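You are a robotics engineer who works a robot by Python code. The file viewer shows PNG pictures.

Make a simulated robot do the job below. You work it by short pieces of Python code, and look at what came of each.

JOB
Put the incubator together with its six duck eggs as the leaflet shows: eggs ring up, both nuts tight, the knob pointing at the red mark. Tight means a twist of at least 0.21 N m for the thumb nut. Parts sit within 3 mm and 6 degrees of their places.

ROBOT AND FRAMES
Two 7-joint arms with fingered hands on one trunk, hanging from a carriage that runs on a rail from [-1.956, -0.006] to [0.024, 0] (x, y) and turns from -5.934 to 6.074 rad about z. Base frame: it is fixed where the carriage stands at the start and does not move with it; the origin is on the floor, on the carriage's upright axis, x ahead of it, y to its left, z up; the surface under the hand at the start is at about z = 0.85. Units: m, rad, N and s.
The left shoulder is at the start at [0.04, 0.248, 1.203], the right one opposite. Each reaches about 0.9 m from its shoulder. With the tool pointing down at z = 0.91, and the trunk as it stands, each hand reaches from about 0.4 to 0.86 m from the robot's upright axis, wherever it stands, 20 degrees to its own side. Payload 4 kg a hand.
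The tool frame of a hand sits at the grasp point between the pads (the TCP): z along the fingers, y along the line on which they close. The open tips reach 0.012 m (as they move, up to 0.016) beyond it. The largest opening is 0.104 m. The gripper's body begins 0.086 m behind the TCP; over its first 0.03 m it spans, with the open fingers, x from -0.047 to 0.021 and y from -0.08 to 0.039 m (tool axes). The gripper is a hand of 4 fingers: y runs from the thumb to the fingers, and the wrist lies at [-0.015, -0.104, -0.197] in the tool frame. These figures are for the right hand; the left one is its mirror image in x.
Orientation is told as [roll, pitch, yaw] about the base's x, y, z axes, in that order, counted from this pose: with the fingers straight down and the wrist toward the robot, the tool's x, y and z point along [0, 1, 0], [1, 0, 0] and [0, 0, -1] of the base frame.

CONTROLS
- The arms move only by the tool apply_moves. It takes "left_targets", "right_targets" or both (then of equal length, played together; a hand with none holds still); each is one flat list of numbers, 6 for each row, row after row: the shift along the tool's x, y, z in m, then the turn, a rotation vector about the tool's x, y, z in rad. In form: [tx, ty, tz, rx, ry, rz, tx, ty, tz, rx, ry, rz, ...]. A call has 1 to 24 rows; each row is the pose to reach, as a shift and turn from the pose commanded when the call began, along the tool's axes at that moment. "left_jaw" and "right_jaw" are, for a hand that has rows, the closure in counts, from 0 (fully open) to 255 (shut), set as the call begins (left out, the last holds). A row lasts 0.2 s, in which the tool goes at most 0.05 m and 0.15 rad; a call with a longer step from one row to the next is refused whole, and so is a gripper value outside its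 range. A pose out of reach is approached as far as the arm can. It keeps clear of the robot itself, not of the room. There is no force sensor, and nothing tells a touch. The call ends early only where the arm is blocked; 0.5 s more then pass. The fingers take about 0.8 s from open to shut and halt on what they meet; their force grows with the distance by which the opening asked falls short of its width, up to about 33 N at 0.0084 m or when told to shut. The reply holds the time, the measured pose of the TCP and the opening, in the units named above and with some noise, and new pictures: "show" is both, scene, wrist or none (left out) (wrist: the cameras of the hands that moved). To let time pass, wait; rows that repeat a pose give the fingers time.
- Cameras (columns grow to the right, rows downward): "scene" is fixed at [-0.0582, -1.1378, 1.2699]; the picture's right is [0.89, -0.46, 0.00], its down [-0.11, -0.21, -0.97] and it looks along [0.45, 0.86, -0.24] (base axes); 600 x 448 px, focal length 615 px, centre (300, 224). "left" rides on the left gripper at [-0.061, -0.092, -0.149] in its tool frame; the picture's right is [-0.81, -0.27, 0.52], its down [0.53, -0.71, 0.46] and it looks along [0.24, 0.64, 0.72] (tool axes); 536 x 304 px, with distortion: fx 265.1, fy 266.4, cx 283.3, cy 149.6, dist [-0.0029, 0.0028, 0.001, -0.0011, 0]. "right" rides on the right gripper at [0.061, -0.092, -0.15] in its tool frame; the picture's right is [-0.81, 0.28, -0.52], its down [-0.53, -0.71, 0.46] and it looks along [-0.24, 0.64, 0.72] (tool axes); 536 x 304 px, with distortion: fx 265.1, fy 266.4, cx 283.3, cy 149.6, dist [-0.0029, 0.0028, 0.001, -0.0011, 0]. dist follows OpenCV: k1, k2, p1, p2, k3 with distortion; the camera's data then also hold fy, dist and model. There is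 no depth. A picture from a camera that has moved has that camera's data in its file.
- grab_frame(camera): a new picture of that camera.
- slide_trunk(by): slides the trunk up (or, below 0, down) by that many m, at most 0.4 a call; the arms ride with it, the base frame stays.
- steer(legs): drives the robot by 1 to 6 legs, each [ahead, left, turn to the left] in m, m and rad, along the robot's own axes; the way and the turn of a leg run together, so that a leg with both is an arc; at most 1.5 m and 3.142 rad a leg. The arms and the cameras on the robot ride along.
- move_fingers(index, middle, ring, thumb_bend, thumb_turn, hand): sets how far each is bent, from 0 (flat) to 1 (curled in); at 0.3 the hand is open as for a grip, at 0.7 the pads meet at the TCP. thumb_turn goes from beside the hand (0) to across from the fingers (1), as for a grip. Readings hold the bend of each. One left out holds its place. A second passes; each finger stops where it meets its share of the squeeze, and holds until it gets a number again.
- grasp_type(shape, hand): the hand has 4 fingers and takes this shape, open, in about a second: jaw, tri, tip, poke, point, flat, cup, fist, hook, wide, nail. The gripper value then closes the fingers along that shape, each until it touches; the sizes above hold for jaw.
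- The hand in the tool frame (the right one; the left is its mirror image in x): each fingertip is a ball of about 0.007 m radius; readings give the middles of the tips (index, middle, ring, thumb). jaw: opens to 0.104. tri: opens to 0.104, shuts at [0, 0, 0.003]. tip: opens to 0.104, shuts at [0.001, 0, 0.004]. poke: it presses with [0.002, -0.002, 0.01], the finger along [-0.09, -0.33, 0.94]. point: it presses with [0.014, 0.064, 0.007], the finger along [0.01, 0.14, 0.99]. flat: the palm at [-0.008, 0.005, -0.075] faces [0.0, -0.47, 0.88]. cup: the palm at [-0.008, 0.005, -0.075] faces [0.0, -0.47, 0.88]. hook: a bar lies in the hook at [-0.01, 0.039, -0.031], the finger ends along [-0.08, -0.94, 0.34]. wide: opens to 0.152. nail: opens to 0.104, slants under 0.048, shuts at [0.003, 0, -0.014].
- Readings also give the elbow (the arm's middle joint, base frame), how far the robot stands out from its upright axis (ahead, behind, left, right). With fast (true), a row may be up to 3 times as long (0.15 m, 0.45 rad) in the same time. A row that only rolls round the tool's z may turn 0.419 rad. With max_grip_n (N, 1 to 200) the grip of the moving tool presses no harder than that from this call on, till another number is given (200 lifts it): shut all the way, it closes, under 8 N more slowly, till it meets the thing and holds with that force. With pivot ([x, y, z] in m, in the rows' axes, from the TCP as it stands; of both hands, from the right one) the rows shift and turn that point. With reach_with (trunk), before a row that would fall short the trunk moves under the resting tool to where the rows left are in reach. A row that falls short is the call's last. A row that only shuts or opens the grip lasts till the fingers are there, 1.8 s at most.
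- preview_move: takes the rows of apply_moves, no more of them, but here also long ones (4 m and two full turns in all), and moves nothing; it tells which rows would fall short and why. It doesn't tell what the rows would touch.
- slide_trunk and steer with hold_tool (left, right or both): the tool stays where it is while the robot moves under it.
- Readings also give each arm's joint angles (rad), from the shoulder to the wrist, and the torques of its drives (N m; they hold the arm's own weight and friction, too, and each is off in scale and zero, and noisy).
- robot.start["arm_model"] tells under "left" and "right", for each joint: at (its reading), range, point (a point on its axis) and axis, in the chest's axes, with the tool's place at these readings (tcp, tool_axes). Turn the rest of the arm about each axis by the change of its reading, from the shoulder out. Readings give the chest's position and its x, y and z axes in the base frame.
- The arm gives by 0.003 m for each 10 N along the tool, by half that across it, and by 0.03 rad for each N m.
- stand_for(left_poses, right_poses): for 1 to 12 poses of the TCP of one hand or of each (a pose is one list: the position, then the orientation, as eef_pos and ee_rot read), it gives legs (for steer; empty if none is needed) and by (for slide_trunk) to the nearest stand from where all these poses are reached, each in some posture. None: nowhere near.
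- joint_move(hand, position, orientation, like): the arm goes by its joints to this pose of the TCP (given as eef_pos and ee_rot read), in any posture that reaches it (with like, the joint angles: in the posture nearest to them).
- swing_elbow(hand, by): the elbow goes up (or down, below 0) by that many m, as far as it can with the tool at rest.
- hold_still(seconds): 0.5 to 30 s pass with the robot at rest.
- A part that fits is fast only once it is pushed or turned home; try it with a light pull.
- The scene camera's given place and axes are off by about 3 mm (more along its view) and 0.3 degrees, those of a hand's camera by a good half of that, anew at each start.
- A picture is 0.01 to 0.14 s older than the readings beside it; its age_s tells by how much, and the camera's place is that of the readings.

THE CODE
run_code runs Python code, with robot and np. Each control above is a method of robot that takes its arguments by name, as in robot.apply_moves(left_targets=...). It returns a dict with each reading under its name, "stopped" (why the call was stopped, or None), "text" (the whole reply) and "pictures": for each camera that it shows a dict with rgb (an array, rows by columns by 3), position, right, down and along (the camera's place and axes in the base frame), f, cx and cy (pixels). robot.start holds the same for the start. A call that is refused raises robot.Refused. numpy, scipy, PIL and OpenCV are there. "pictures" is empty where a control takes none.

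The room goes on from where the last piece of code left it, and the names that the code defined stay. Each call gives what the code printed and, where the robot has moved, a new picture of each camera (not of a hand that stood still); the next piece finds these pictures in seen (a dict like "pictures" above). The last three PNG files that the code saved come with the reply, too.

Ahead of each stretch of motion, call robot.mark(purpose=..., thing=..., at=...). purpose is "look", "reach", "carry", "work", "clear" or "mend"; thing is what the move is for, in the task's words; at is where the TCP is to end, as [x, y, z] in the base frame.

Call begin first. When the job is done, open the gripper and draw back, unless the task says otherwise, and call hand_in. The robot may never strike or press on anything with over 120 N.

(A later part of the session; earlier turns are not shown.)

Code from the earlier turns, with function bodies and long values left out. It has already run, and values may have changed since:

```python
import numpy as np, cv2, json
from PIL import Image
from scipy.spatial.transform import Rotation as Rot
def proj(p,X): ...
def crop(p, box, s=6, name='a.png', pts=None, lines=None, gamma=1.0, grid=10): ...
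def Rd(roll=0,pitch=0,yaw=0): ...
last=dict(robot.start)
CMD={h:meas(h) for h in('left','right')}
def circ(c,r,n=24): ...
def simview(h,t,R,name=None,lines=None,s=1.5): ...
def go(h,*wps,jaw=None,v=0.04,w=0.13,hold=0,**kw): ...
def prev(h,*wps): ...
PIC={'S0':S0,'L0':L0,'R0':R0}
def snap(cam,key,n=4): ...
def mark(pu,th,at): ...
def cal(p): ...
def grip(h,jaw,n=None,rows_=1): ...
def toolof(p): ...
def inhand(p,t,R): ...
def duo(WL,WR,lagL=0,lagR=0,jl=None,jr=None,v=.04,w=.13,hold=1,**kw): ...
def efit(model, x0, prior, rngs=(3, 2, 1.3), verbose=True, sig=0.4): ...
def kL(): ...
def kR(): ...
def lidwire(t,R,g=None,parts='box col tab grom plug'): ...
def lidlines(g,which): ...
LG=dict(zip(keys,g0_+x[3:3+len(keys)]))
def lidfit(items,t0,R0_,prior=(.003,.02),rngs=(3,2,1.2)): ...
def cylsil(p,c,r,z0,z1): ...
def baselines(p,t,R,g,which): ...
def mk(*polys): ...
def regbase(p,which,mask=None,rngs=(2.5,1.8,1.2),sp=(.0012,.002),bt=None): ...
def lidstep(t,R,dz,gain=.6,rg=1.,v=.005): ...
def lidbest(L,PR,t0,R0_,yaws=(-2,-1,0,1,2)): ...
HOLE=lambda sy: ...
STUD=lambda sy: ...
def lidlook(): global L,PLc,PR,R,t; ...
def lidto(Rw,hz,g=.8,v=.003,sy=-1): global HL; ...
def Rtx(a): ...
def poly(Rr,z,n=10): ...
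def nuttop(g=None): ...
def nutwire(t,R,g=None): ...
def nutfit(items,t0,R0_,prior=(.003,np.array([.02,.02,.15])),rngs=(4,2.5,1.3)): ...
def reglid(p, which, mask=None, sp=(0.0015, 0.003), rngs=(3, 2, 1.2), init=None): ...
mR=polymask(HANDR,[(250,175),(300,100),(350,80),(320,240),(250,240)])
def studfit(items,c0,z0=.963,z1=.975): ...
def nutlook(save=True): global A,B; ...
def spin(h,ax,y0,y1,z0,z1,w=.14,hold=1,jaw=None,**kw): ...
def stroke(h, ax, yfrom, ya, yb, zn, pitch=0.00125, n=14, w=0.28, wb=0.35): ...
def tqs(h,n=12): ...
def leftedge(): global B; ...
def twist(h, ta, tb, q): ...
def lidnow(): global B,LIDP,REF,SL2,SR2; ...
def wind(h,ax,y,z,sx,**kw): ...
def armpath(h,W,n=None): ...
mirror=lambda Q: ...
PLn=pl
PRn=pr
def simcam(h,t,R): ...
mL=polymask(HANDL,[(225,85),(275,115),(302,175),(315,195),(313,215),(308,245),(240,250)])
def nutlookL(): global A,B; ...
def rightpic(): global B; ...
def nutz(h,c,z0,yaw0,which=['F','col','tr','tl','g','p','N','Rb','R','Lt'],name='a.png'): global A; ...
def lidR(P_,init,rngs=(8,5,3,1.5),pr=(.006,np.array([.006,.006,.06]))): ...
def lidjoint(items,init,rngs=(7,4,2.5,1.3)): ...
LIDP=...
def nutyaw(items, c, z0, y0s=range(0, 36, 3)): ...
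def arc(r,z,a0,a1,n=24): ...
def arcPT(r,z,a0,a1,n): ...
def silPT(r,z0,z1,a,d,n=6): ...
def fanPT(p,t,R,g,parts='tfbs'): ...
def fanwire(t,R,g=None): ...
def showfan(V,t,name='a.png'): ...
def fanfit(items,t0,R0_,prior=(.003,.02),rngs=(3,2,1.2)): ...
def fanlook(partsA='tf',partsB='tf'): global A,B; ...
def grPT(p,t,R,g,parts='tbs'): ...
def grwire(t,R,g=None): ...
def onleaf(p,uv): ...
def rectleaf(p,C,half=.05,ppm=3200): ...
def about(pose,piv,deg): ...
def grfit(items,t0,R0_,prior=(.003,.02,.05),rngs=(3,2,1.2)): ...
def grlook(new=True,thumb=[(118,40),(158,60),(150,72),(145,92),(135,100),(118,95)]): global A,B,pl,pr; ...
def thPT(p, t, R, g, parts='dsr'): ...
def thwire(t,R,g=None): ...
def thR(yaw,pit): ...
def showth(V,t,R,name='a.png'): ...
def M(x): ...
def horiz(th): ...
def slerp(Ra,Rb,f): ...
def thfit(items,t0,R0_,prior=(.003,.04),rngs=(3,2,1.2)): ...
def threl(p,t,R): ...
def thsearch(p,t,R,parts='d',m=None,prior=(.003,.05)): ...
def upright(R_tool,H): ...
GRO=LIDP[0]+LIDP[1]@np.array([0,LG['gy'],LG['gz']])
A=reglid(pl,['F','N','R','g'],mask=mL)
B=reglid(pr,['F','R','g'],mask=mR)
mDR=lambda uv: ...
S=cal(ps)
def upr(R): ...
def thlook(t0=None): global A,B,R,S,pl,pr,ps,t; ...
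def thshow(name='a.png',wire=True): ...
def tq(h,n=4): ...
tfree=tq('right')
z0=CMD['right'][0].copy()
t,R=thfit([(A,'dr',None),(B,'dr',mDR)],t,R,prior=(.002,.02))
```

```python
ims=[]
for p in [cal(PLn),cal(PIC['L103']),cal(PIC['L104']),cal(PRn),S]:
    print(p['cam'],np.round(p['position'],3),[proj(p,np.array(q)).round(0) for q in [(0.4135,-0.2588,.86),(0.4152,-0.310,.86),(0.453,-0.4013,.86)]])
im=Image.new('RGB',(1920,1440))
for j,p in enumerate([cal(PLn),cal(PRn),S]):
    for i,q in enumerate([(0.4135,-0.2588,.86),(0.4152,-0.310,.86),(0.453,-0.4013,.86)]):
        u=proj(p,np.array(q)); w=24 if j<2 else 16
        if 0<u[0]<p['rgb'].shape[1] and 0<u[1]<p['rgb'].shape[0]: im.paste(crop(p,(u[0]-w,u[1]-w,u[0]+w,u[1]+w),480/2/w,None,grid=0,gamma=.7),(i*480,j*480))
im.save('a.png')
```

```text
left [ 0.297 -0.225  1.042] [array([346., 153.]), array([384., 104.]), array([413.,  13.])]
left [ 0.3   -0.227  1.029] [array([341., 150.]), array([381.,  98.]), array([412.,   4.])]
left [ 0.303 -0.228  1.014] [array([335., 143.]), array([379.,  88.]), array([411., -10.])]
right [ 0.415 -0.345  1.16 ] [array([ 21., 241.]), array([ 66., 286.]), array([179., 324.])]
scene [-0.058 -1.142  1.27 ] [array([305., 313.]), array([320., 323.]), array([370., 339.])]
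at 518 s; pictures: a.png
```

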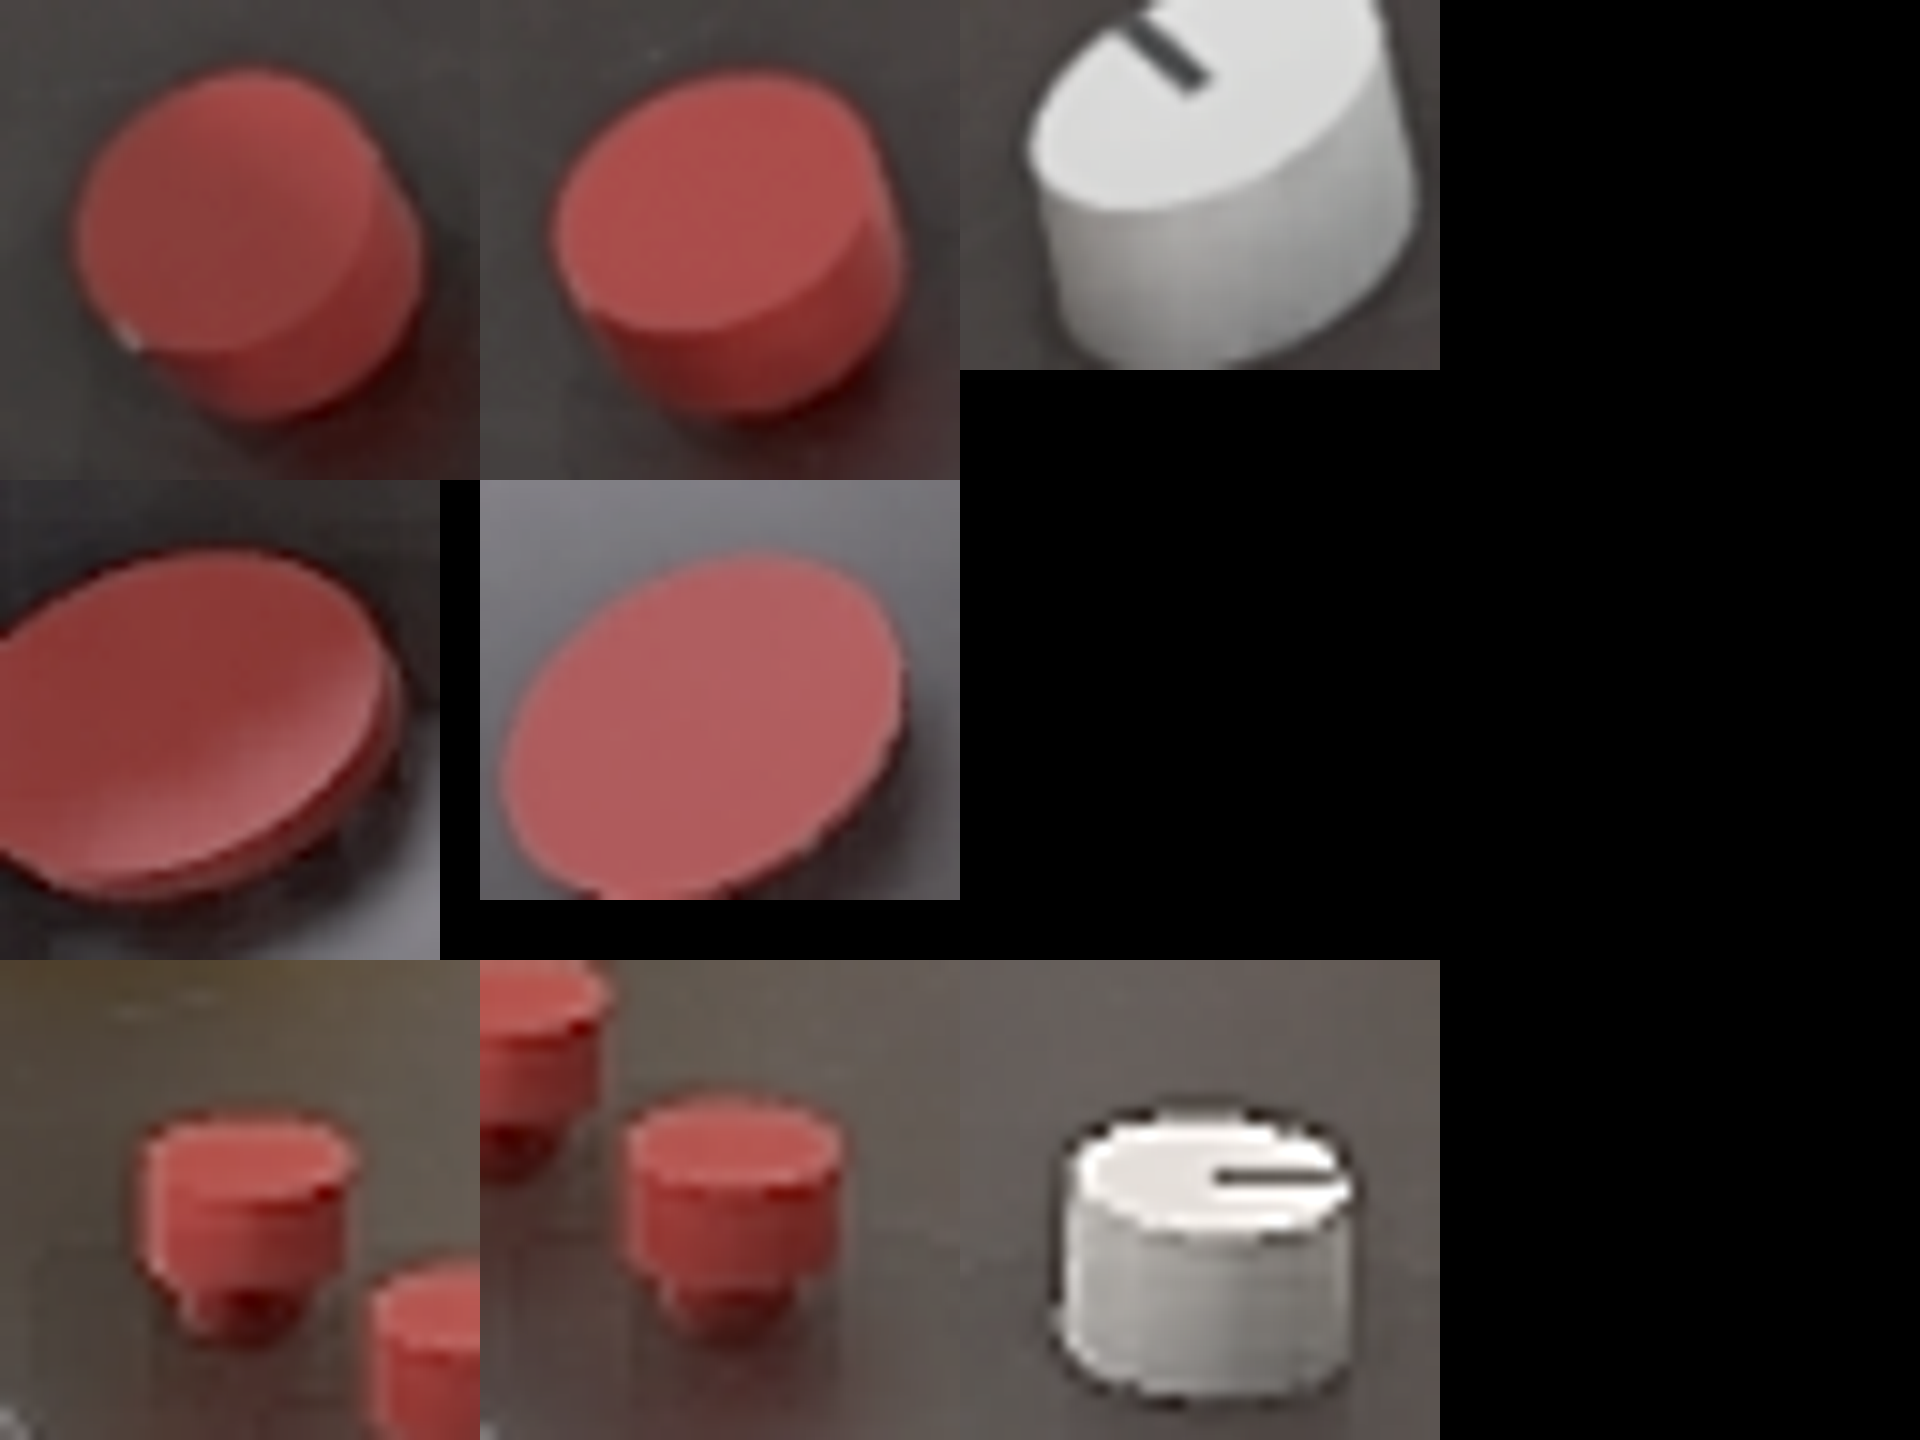

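```python
def cyPT(p,t,R,r,h,parts='tbs',n=20):
    # origin: middle of the top face; 't' near+far top rim, 'f' far rim only, 'b' near bottom rim, 's' silhouettes
    v=R.T@(np.array(p['position'])-t); a=np.arctan2(v[1],v[0]); d=np.hypot(v[0],v[1]); b=np.arccos(min(r/d,1)); L=[]
    if 't' in parts: L+=[arcPT(r,0,a-b*.92,a+b*.92,n)]
    if 't' in parts or 'f' in parts: L+=[arcPT(r,0,a+b*1.08,a+2*np.pi-b*1.08,n)]
    if 'b' in parts: L+=[arcPT(r,-h,a-b*.92,a+b*.92,n)]
    if 's' in parts: L+=[silPT(r,-h+.0015,-.0015,a,d,4)]
    P_=np.concatenate([l[0] for l in L]); T_=np.concatenate([l[1] for l in L]); return t+P_@R.T,T_@R.T
def cywire(t,R,r,h,rs=None,hs=None):
    L=[circ((0,0,0),r,36),circ((0,0,-h),r,36)]
    if rs: L+=[circ((0,0,-hs),rs,24)]
    return [[t+R@np.array(q) for q in l] for l in L]
def cyfit(items,t0,R0_,r,h,prior=(.003,.03,1e-5),rngs=(3,2,1.2)):
    K=[]
    for p,parts,m in items:
        P_,T_=cyPT(p,t0,R0_,r,h,parts); K.append(np.ones(len(P_),bool) if m is None else m(proj(p,P_)))
    def M(x):
        R=R0_@Rot.from_rotvec(np.r_[x[3:5],0]).as_matrix(); o=[]
        for (p,parts,m),k in zip(items,K):
            P_,T_=cyPT(p,t0+x[:3],R,r+x[5],h+x[6],parts); o.append((p,P_[k],T_[k]))
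        return o
    x=efit(M,np.zeros(7),np.r_[np.ones(3)*prior[0],np.ones(2)*prior[1],np.ones(2)*prior[2]],rngs)
    return t0+x[:3],R0_@Rot.from_rotvec(np.r_[x[3:5],0]).as_matrix(),r+x[5],h+x[6]
PS=[cal(PLn),cal(PIC['L103']),cal(PIC['L104'])]
PLG=[]
for q in [(0.4135,-0.2588,.8685),(0.4152,-0.310,.8685)]:
    o=cyfit([(p,'tbs',None) for p in PS]+[(cal(PRn),'t',None),(S,'tbs',None)],np.array(q),np.eye(3),.0125,.0115,prior=(.003,1e-4,.002)); print(o[0],o[2],o[3]); PLG.append(o)
o=cyfit([(PS[0],'tbs',None),(S,'tbs',None),(A,'tbs',None)],np.array((0.453,-0.4013,.868)),np.eye(3),.016,.018,prior=(.003,1e-4,.002)); print(o[0],o[2],o[3]); KN0=o
im=Image.new('RGB',(1440,1440))
for j,p in enumerate([cal(PLn),A,S]):
    for i,o in enumerate(PLG+[KN0]):
        u=proj(p,o[0]-[0,0,.008]); w=24 if j<1 else 16
        L=cywire(*o,rs=.008 if i<2 else None,hs=o[0][2]-.85)
        im.paste(crop(p,(u[0]-w,u[1]-w,u[0]+w,u[1]+w),480/2/w,None,grid=0,gamma=.7,lines=L),(i*480,j*480))
im.save('a.png')
```

```text
n [(65, 68, 0.22), (61, 68, 0.59), (19, 68, 0.32), (29, 40, 0.1), (68, 68, 0.2)]
sd [0.0001 0.0001 0.0002 0.0001 0.0001 0.0001 0.0003]
[ 0.4128 -0.2582  0.8679] 0.012051461764322716 0.011925578673501835
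n [(67, 68, 0.15), (66, 68, 0.53), (22, 68, 0.65), (32, 40, 0.21), (68, 68, 0.2)]
sd [0.0001 0.0001 0.0002 0.0001 0.0001 0.0001 0.0003]
[ 0.4145 -0.3095  0.8678] 0.012069182656526468 0.012160515586186499
n [(54, 68, 0.13), (68, 68, 0.17), (56, 68, 0.78)]
sd [0.0002 0.0002 0.0002 0.0001 0.0001 0.0001 0.0003]
[ 0.4526 -0.4013  0.8656] 0.014334106630451822 0.018975785940198567
at 518 s; pictures: a.png
```

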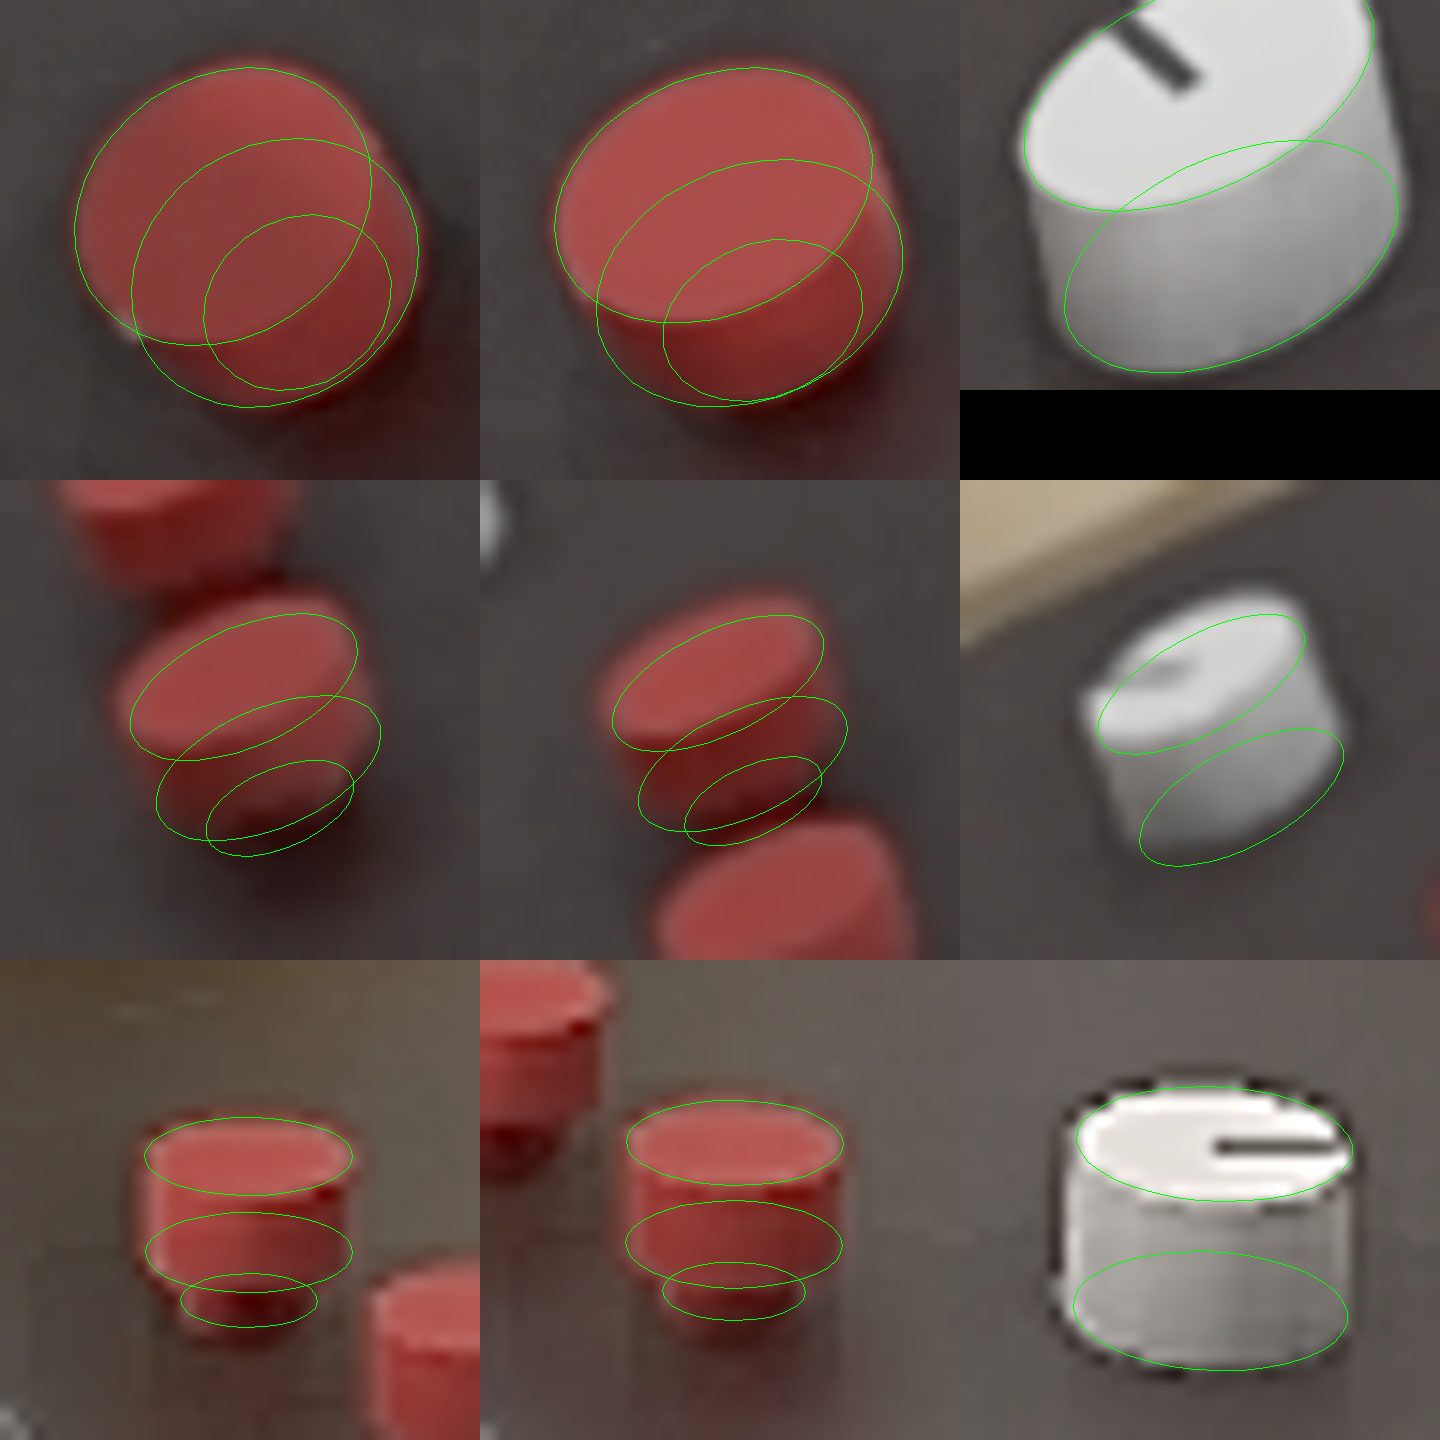

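```python
HO=[LIDP[0]+LIDP[1]@np.array([sx*LG['px'],LG['py'],LG['H']]) for sx in (1,-1)]; print(HO)
WIRE=lidwire(*LIDP)+sum([cywire(h+[0,0,.025],np.eye(3),.012,.012,.008,.02) for h in HO],[])+[[np.array(q)+[0.5265,0.052,0] for q in circ((0,0,z),.029,24)] for z in (0.98,1.008)]+cywire(np.array([.533,.192,.978]),np.eye(3),.015,.014)+cywire(np.array([.418,.038,.92]),np.eye(3),.015,.019)
c=[((0.53,0.255,1.045),Rd(0,0,-80)@Rtx(-5)),((0.55,0.255,1.03),Rd(0,0,-70)@Rtx(-10)),((0.57,0.255,1.03),Rd(0,0,-75)@Rtx(-10)),((0.56,0.26,1.03),Rd(0,0,-60)@Rtx(-15))]
im=Image.new('RGB',(1608,1368))
for i,(t_,R_) in enumerate(c):
    im.paste(simview('left',np.array(t_),R_),((i%2)*804,(i//2)*456)); s=simcam('left',t_,R_); print(i,s['position'],np.linalg.norm(s['position']-HO[0]))
im.paste(simview('right',HO[0]+[0,0,.025],Rd(0,0,25)),(0,912)); im.paste(simview('right',HO[1]+[0,0,.025],Rd(0,0,25)),(804,912))
im.save('a.png')
RP=Rd(0,0,15)
W=[(CMD['right'][0]+[0,0,.04],CMD['right'][1]),((.47,-.17,1.0),RP),((.4135,-.258,.92),RP),((.4135,-.258,.869),RP),((.4135,-.258,.93),RP),((.43,-.12,1.06),Rd(0,0,20)),((.53,.09,1.06),Rd(0,0,25)),(HO[0]+[0,0,.05],Rd(0,0,25)),(HO[0]+[0,0,.005],Rd(0,0,25))]
for p,el,wr,q,e in armpath('right',W)[::2]: print(p.round(3),el.round(3),wr.round(3),np.round(q,2),round(e,4))
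prev('right',*W);
```

```text
[array([0.5721, 0.1279, 0.9611]), array([0.4884, 0.1314, 0.9611])]
0 [0.4518 0.3472 1.1849] 0.33566186910713436
1 [0.4529 0.3433 1.1603] 0.316676050788328
2 [0.481  0.3514 1.1603] 0.31296780146307024
3 [0.4436 0.3396 1.1497] 0.31124444004483953
[ 0.523 -0.024  1.006] [ 0.319 -0.414  1.238] [ 0.423 -0.079  1.199] [ 1.7   0.63 -1.73  2.    1.   -1.12  1.16] 0.0
[ 0.504 -0.078  1.017] [ 0.286 -0.459  1.241] [ 0.404 -0.128  1.211] [ 1.73  0.8  -1.72  2.13  1.04 -1.14  1.14] 0.0
[ 0.477 -0.151  1.003] [ 0.23  -0.512  1.231] [ 0.379 -0.194  1.2  ] [ 1.73  1.04 -1.76  2.27  1.03 -1.13  1.1 ] 0.0
[ 0.445 -0.209  0.965] [ 0.166 -0.549  1.212] [ 0.348 -0.25   1.162] [ 1.67  1.27 -1.83  2.37  0.93 -1.05  1.03] 0.0
[ 0.414 -0.258  0.915] [ 0.104 -0.568  1.197] [ 0.317 -0.299  1.112] [ 1.58  1.46 -1.92  2.42  0.78 -0.91  0.96] 0.0
[ 0.414 -0.258  0.902] [ 0.107 -0.567  1.195] [ 0.317 -0.299  1.099] [ 1.55  1.45 -1.93  2.41  0.74 -0.89  0.99] 0.0
[ 0.418 -0.221  0.965] [ 0.134 -0.56   1.208] [ 0.322 -0.265  1.162] [ 1.67  1.37 -1.83  2.46  0.92 -1.04  0.98] 0.0
[ 0.425 -0.164  1.018] [ 0.192 -0.536  1.231] [ 0.33  -0.211  1.216] [ 1.76  1.17 -1.74  2.44  1.07 -1.16  1.06] 0.0
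[ 0.438 -0.104  1.06 ] [ 0.248 -0.494  1.258] [ 0.345 -0.154  1.257] [ 1.83  0.95 -1.66  2.34  1.18 -1.24  1.13] 0.0
[ 0.472 -0.033  1.06 ] [ 0.304 -0.43   1.267] [ 0.38  -0.086  1.257] [ 1.8   0.69 -1.66  2.14  1.17 -1.23  1.17] 0.0
[0.505 0.038 1.06 ] [ 0.34  -0.362  1.269] [ 0.416 -0.018  1.257] [ 1.78  0.45 -1.65  1.9   1.17 -1.21  1.15] 0.0
[0.542 0.101 1.046] [ 0.359 -0.296  1.259] [0.454 0.043 1.243] [ 1.74  0.24 -1.66  1.64  1.17 -1.16  1.08] 0.0
[0.572 0.128 0.986] [ 0.366 -0.259  1.226] [0.484 0.07  1.183] [ 1.64  0.13 -1.72  1.45  1.1  -1.06  1.06] 0.0
right hand would fall short: row 9 (row 9: the arm would meet the other arm; short by 0.041 m and 0.0 rad; the last pose is in reach with the trunk moved by -0.05 m; with reach_with the robot looks for a place from which the rows are in reach)
right fingertips at the last pose, as now bent (base frame): [[0.586, 0.144, 0.962], [0.595, 0.127, 0.963], [0.579, 0.103, 1.032], [0.552, 0.118, 0.963]]
at 518 s; pictures: scene, a.png
```

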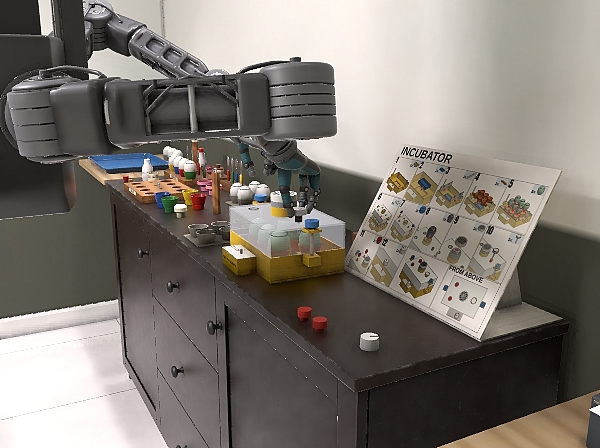

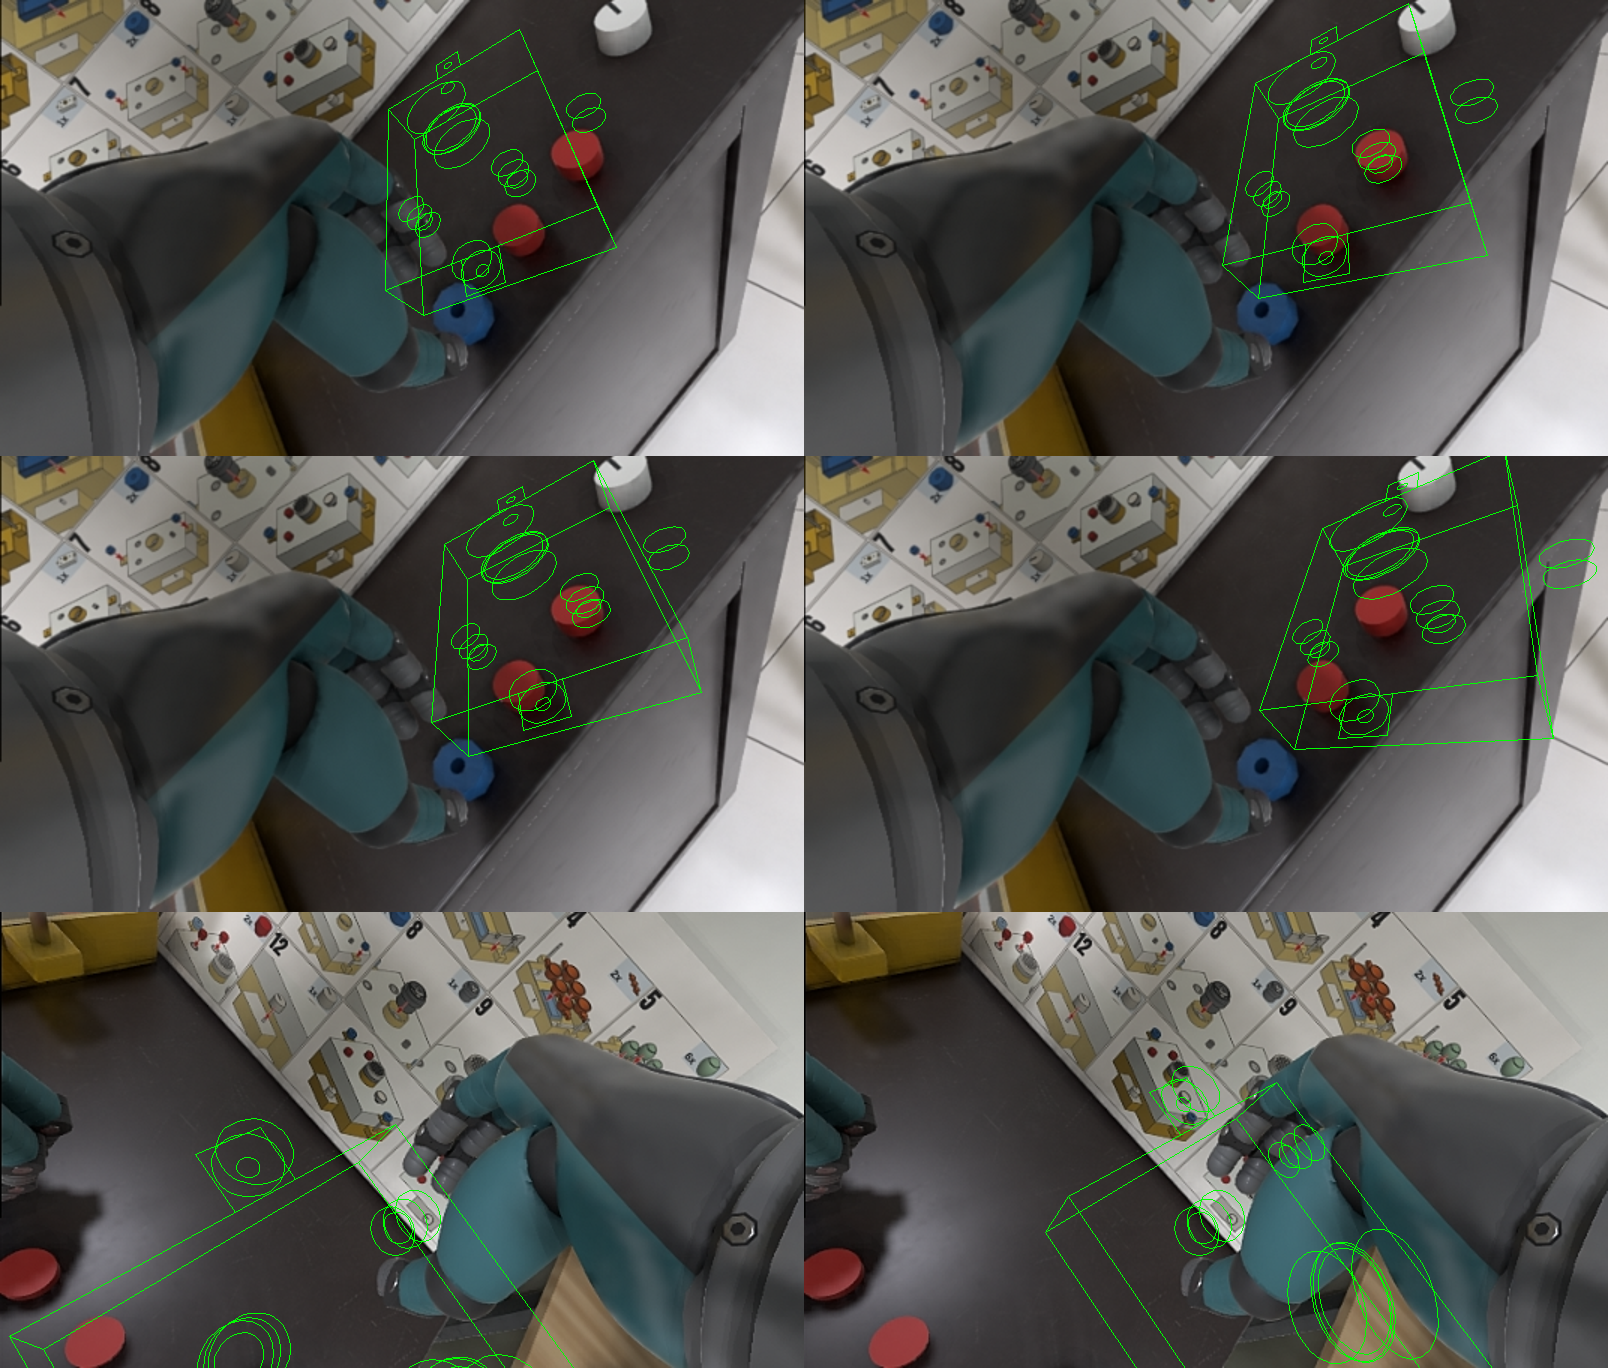

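```python
go('right',(z0+[0.0002,.0003,-.0065],None),v=.003,hold=1)
twist('right',tq('right'),tfree,last['right_joint angles'])
mark('clear','thermometer',z0+[0,0,.04])
grip('right',135)
go('right',(z0+[0,0,.04],None),v=.025)
pl=snap('left',kL()); pr=snap('right',kR()); ps=snap('scene','S_th',8); S=cal(ps)
A=reglid(pl,['F','N','R','g'],mask=mL); B=reglid(pr,['F','R'],mask=mR)
t,R=thfit([(A,'dr',None),(B,'dr',mR)],GRO,np.eye(3),prior=(.002,.03)); print(t,R[:,2],'axis at grommet',(t-R[:,2]*(t[2]-GRO[2])-GRO)*1000,'back above',(t[2]-GRO[2])*1000)
thshow(); thshow('b.png',False)
```

```text
right t=518.9 pos [ 0.5218 -0.0239  0.9826] rpy [-0.6 -2.6 21.8] err mm [-1.6  0.2  2.1] deg [-0.  -0.1 -0.2] w 0.0245 q [1.66, 0.62, -1.75, 1.99, 0.94, -1.1, 1.19]
wrench by the hand [ 0.99  0.82 -3.39  0.   -0.01 -0.03] sd [0.64 0.55 0.76 0.08 0.08 0.07]
right t=520.2 pos [ 0.5221 -0.0242  0.981 ] rpy [-0.6 -2.5 21.9] err mm [-1.3 -0.1  0.5] deg [-0.1  0.  -0.1] w 0.0495 q [1.66, 0.62, -1.75, 1.99, 0.94, -1.09, 1.19]
tips [[0.0096, 0.0327, 0.0035], [-0.0092, 0.0307, 0.0038], [-0.0251, -0.0072, -0.056], [-0.0001, -0.0322, 0.0035]] [0.51, 0.51, 0.96, 0.51, 1.0]
right t=521.3 pos [ 0.5225 -0.0257  1.0274] rpy [-0.6 -2.5 21.8] err mm [-0.7 -1.3  0.4] deg [-0.1  0.  -0.2] w 0.0492 q [1.73, 0.63, -1.7, 2.0, 1.05, -1.14, 1.14]
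n [(82, 100, 0.1)]
sd [0.0008 0.0009 0.0008 0.0022 0.0022 0.0018]
reg [ 0.9 -0.   0.3  0.3  1.3 -1.6]
n [(31, 44, 0.03)]
sd [0.0008 0.0009 0.0015 0.0027 0.0027 0.0024]
reg [ 0.3  0.5 -0.2 -0.5  0.1 -0.8]
n [(61, 68, 0.21), (36, 40, 0.23)]
sd [0.0003 0.0002 0.0003 0.0158 0.0177]
[ 0.524  -0.0254  0.9721] [ 0.038  -0.034   0.9987] axis at grommet [ 0.138  -0.7291 -0.001 ] back above -0.7389564305524399
at 521 s; pictures: scene, right, a.png, b.png
```

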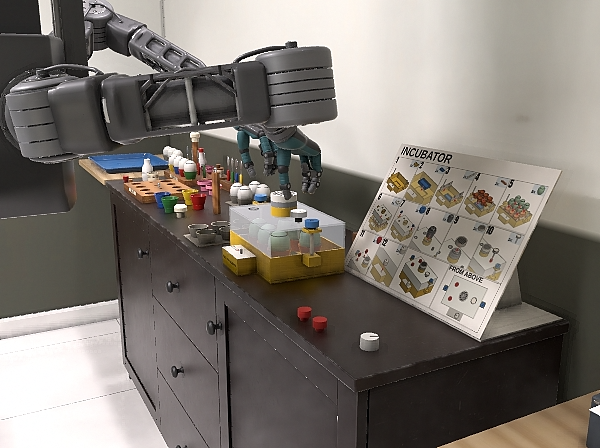

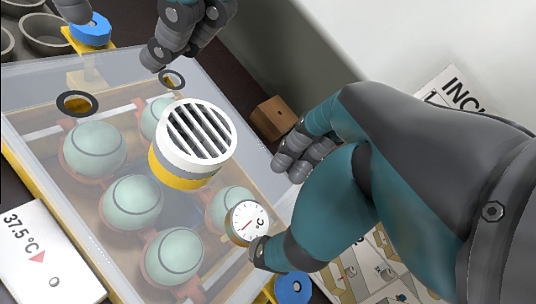

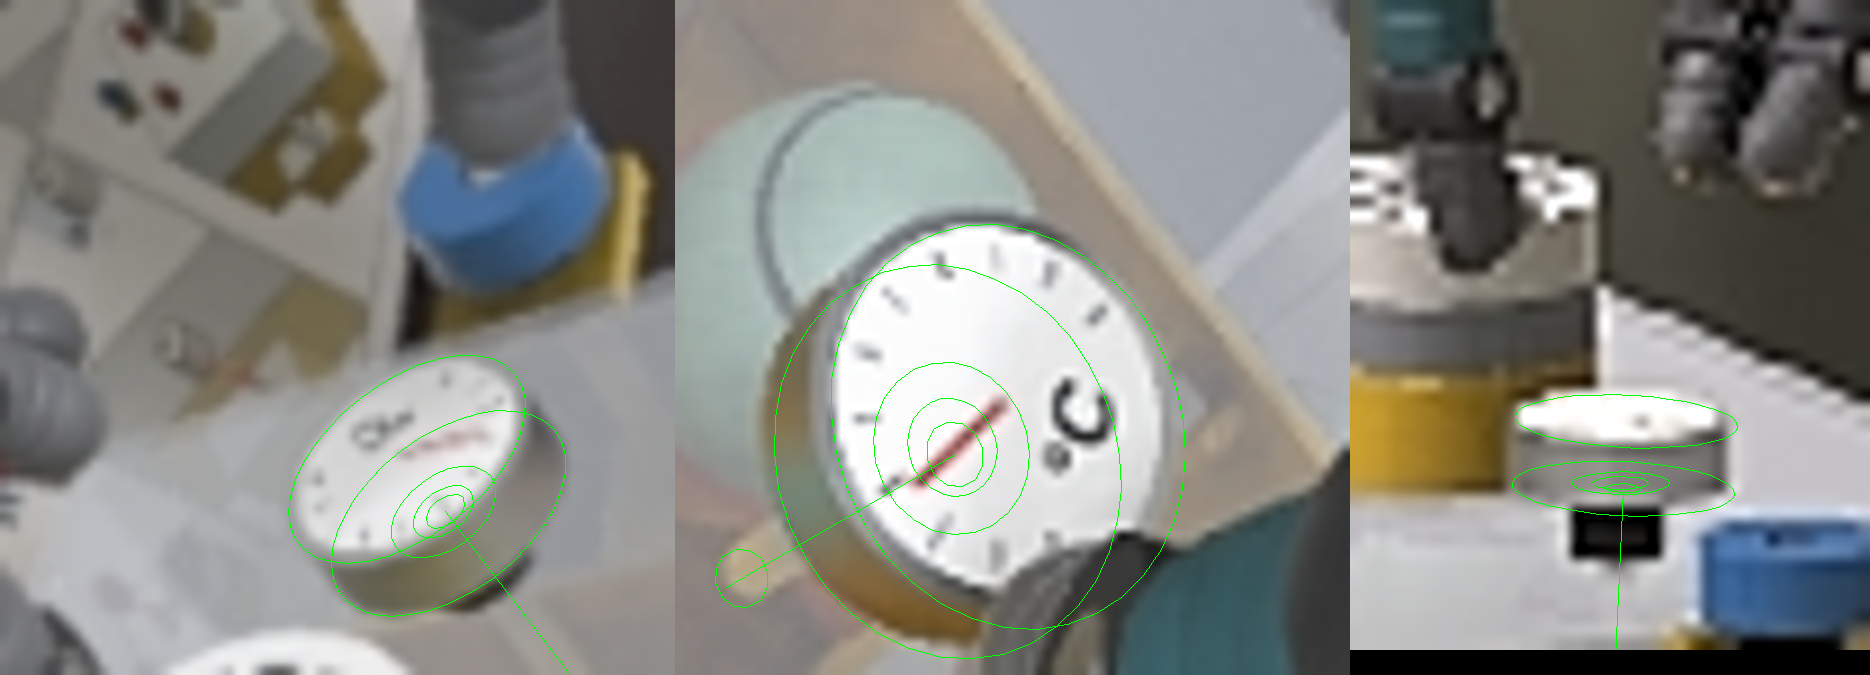

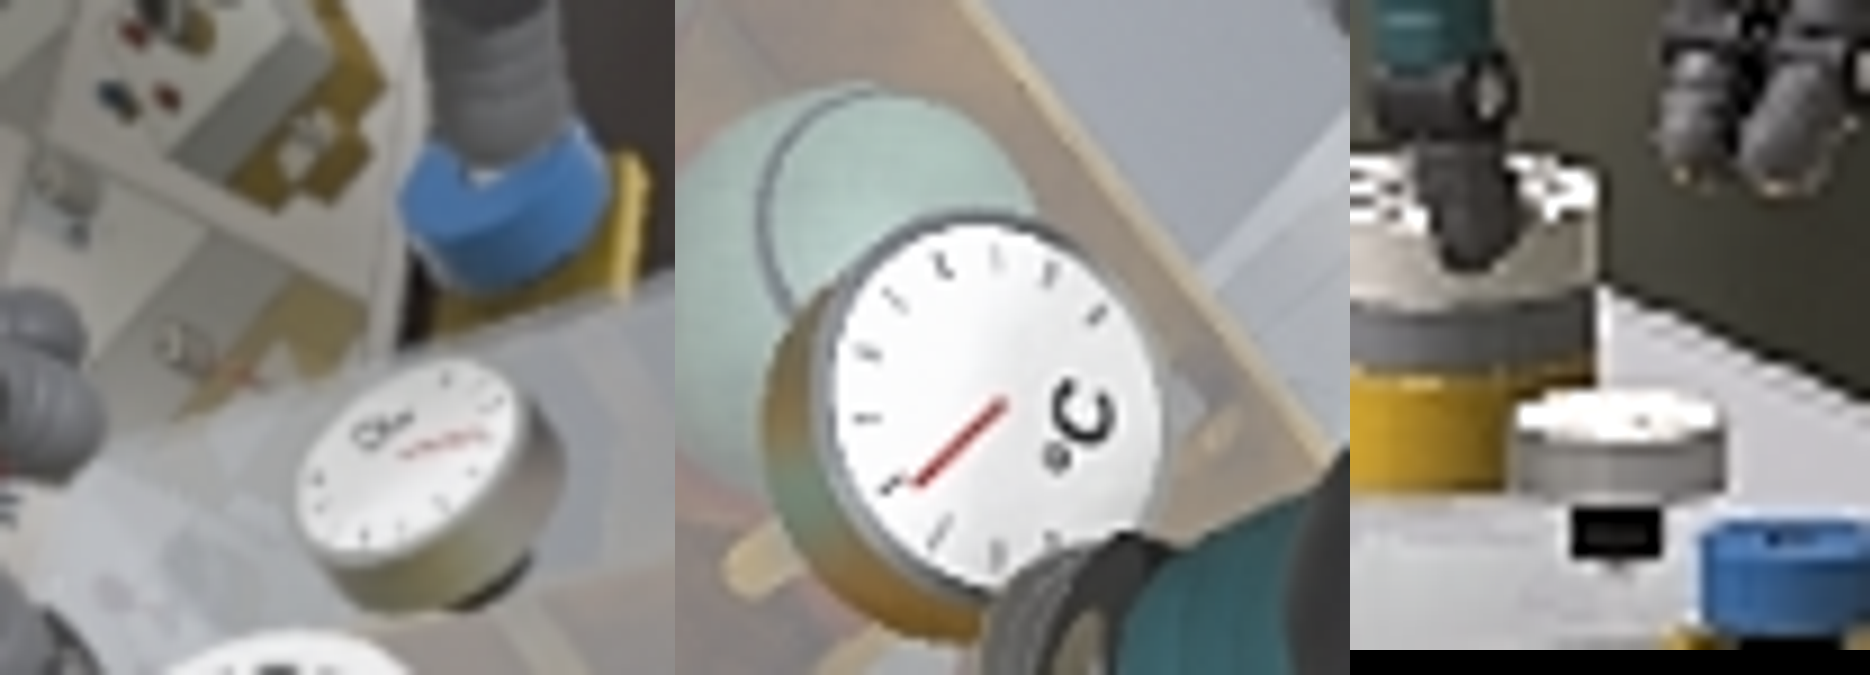

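```python
PTA,PTB=A,B
im=Image.new('RGB',(1920,1280))
SH=np.array([.418,.038,.895])
for j,p in enumerate([A,B]):
    for i,q in enumerate([HO[0],HO[1],SH+[0,.008,0]]):
        u=proj(p,q); w=32
        L=[[q+np.array(x) for x in circ((0,0,0),r_,36)] for r_ in (.0125,.009)] if i<2 else None
        im.paste(crop(p,(u[0]-w,u[1]-w,u[0]+w,u[1]+w),640/2/w,None,grid=10 if i==2 else 0,gamma=1,lines=L),(i*640,j*640))
im.save('a.png')
```

```text
at 521 s; pictures: a.png
```

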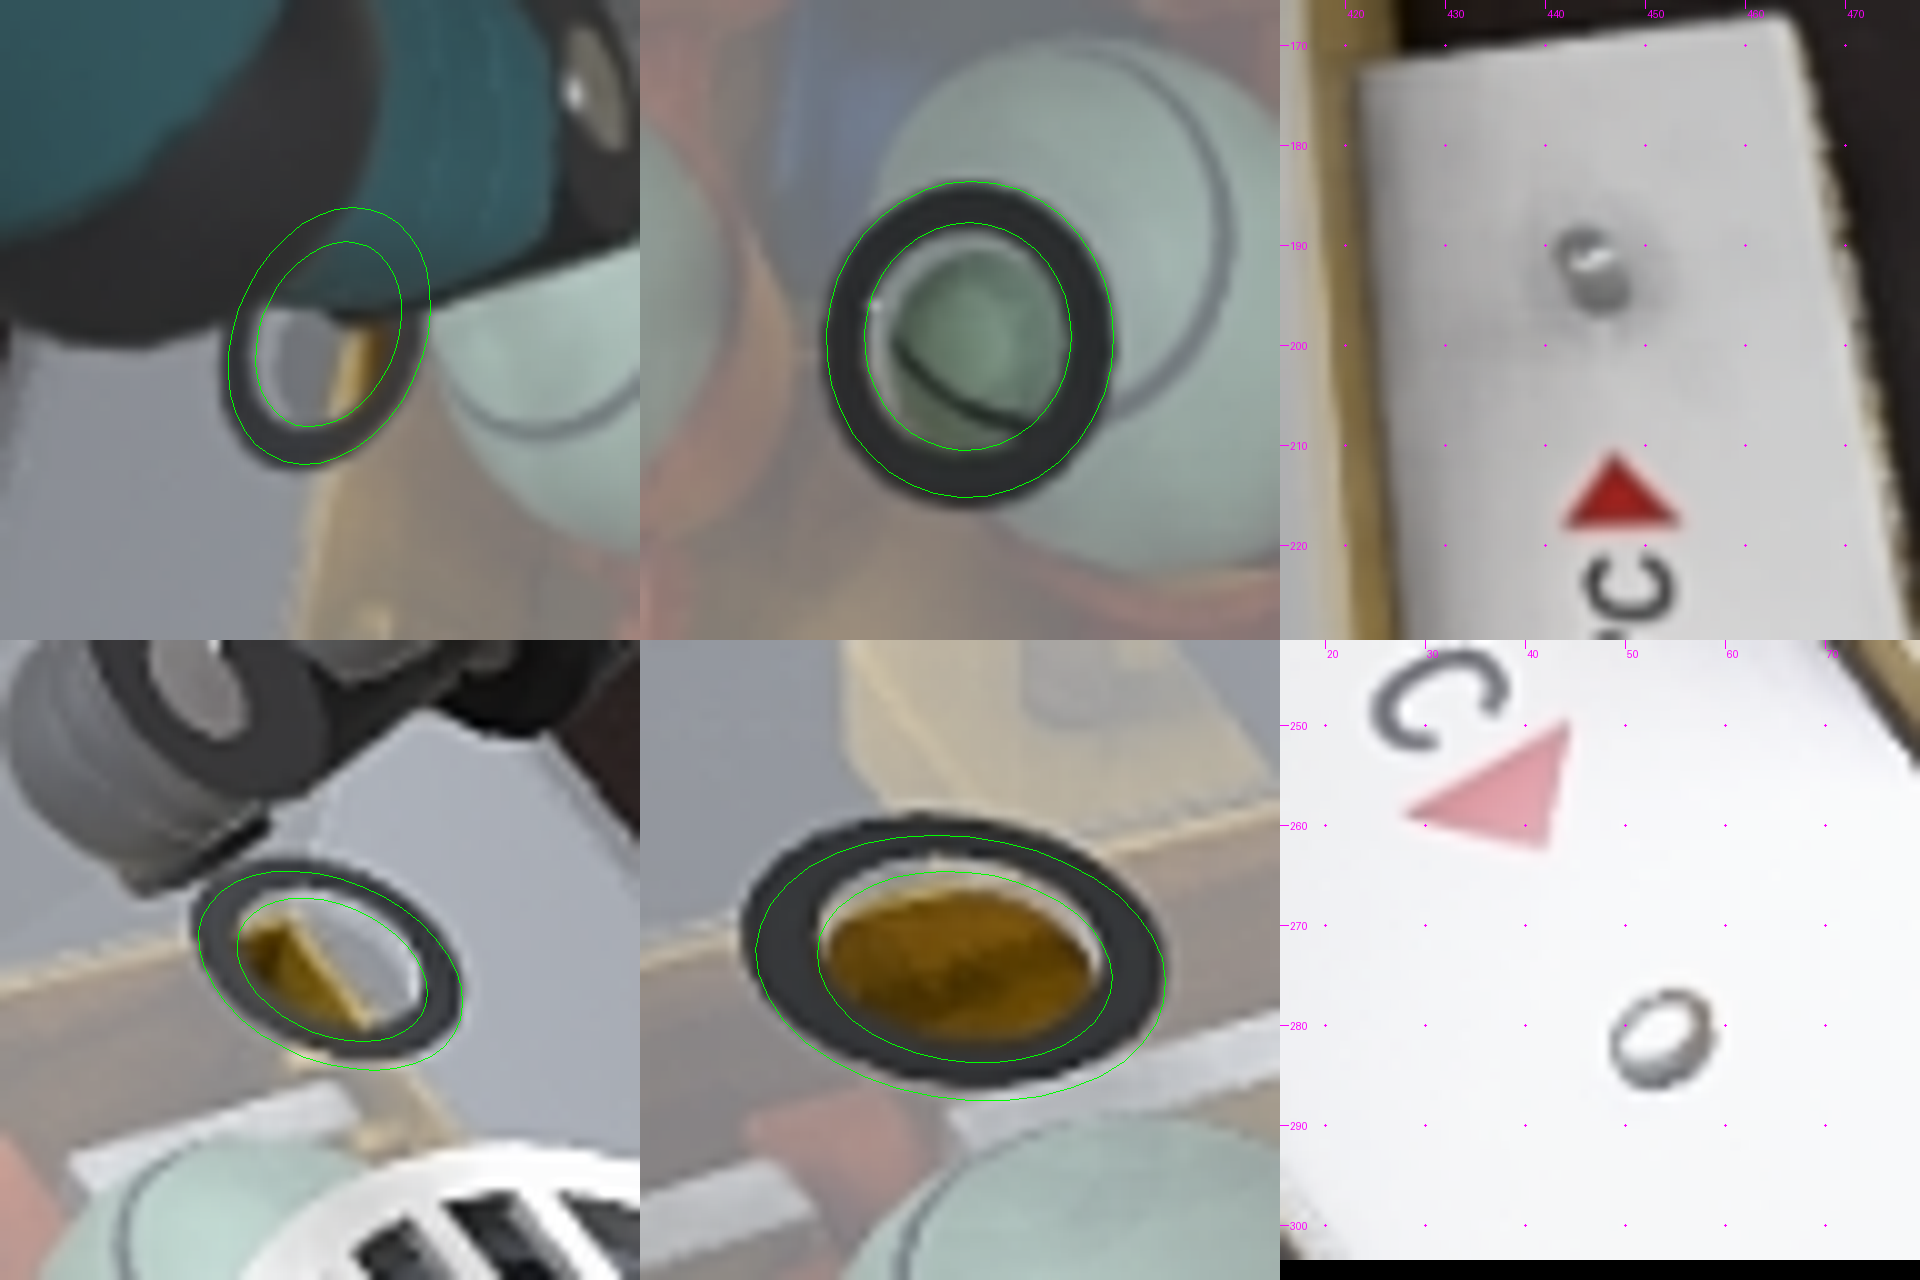

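```python
RP=Rd(0,0,15); P1=PLG[0][0]; tO=np.array([0.555,0.26,1.035]); RO=Rd(0,0,-70)@Rtx(-10)
mark('reach','plug',(P1[0],P1[1],.868))
duo([((.52,.19,1.055),slerp(CMD['left'][1],RO,.5)),(tO,RO)],[((.46,-.16,1.01),RP),((.416,-.25,.93),RP),((P1[0],P1[1],.90),RP)],jr=160,hold=2,max_grip_n=16)
def cylook(t0,r,h,parts='tbs',m=None,name='a.png',prior=(.003,1e-4,1e-5),**kw):
    global pr,B
    pr=snap('right',kR()); B=cal(pr)
    o=cyfit([(B,parts,m)],np.array(t0),np.eye(3),r,h,prior=prior); u=proj(B,o[0])
    crop(B,(u[0]-50,u[1]-50,u[0]+50,u[1]+50),9,name,lines=cywire(*o),grid=10)
    tt,RT=toolof(B); print('part',o[0],'tool',tt,'cmd',CMD['right'][0],'in hand',(inhand(B,o[0],o[1])[0]*1000).round(1)); return o
o=cylook(P1,.012,.012,m=mR)
```

```text
left t=523.6 pos [0.5552 0.2598 1.0354] rpy [ -0.1 -10.2 -69.9] err mm [ 0.2 -0.2  0.4] deg [-0.2 -0.   0.1] w 0.035 q [2.04, 1.1, -2.16, 1.66, -0.66, 0.86, 2.06]
right t=523.6 pos [ 0.4129 -0.2562  0.8983] rpy [-0.1 -0.2 15.3] err mm [ 0.1  2.  -1.7] deg [-0.  -0.2  0.3] w 0.0388 q [1.5, 1.45, -1.89, 2.41, 0.71, -0.88, 0.99]
n [(24, 24, 0.06)]
sd [0.0013 0.0004 0.0025 0.0001 0.0001 0.     0.    ]
part [ 0.4134 -0.2576  0.8683] tool [ 0.4144 -0.2554  0.8961] cmd [ 0.4128 -0.2582  0.9   ] in hand [-1.8 -1.6 27.8]
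at 524 s; pictures: scene, right, left, a.png
```

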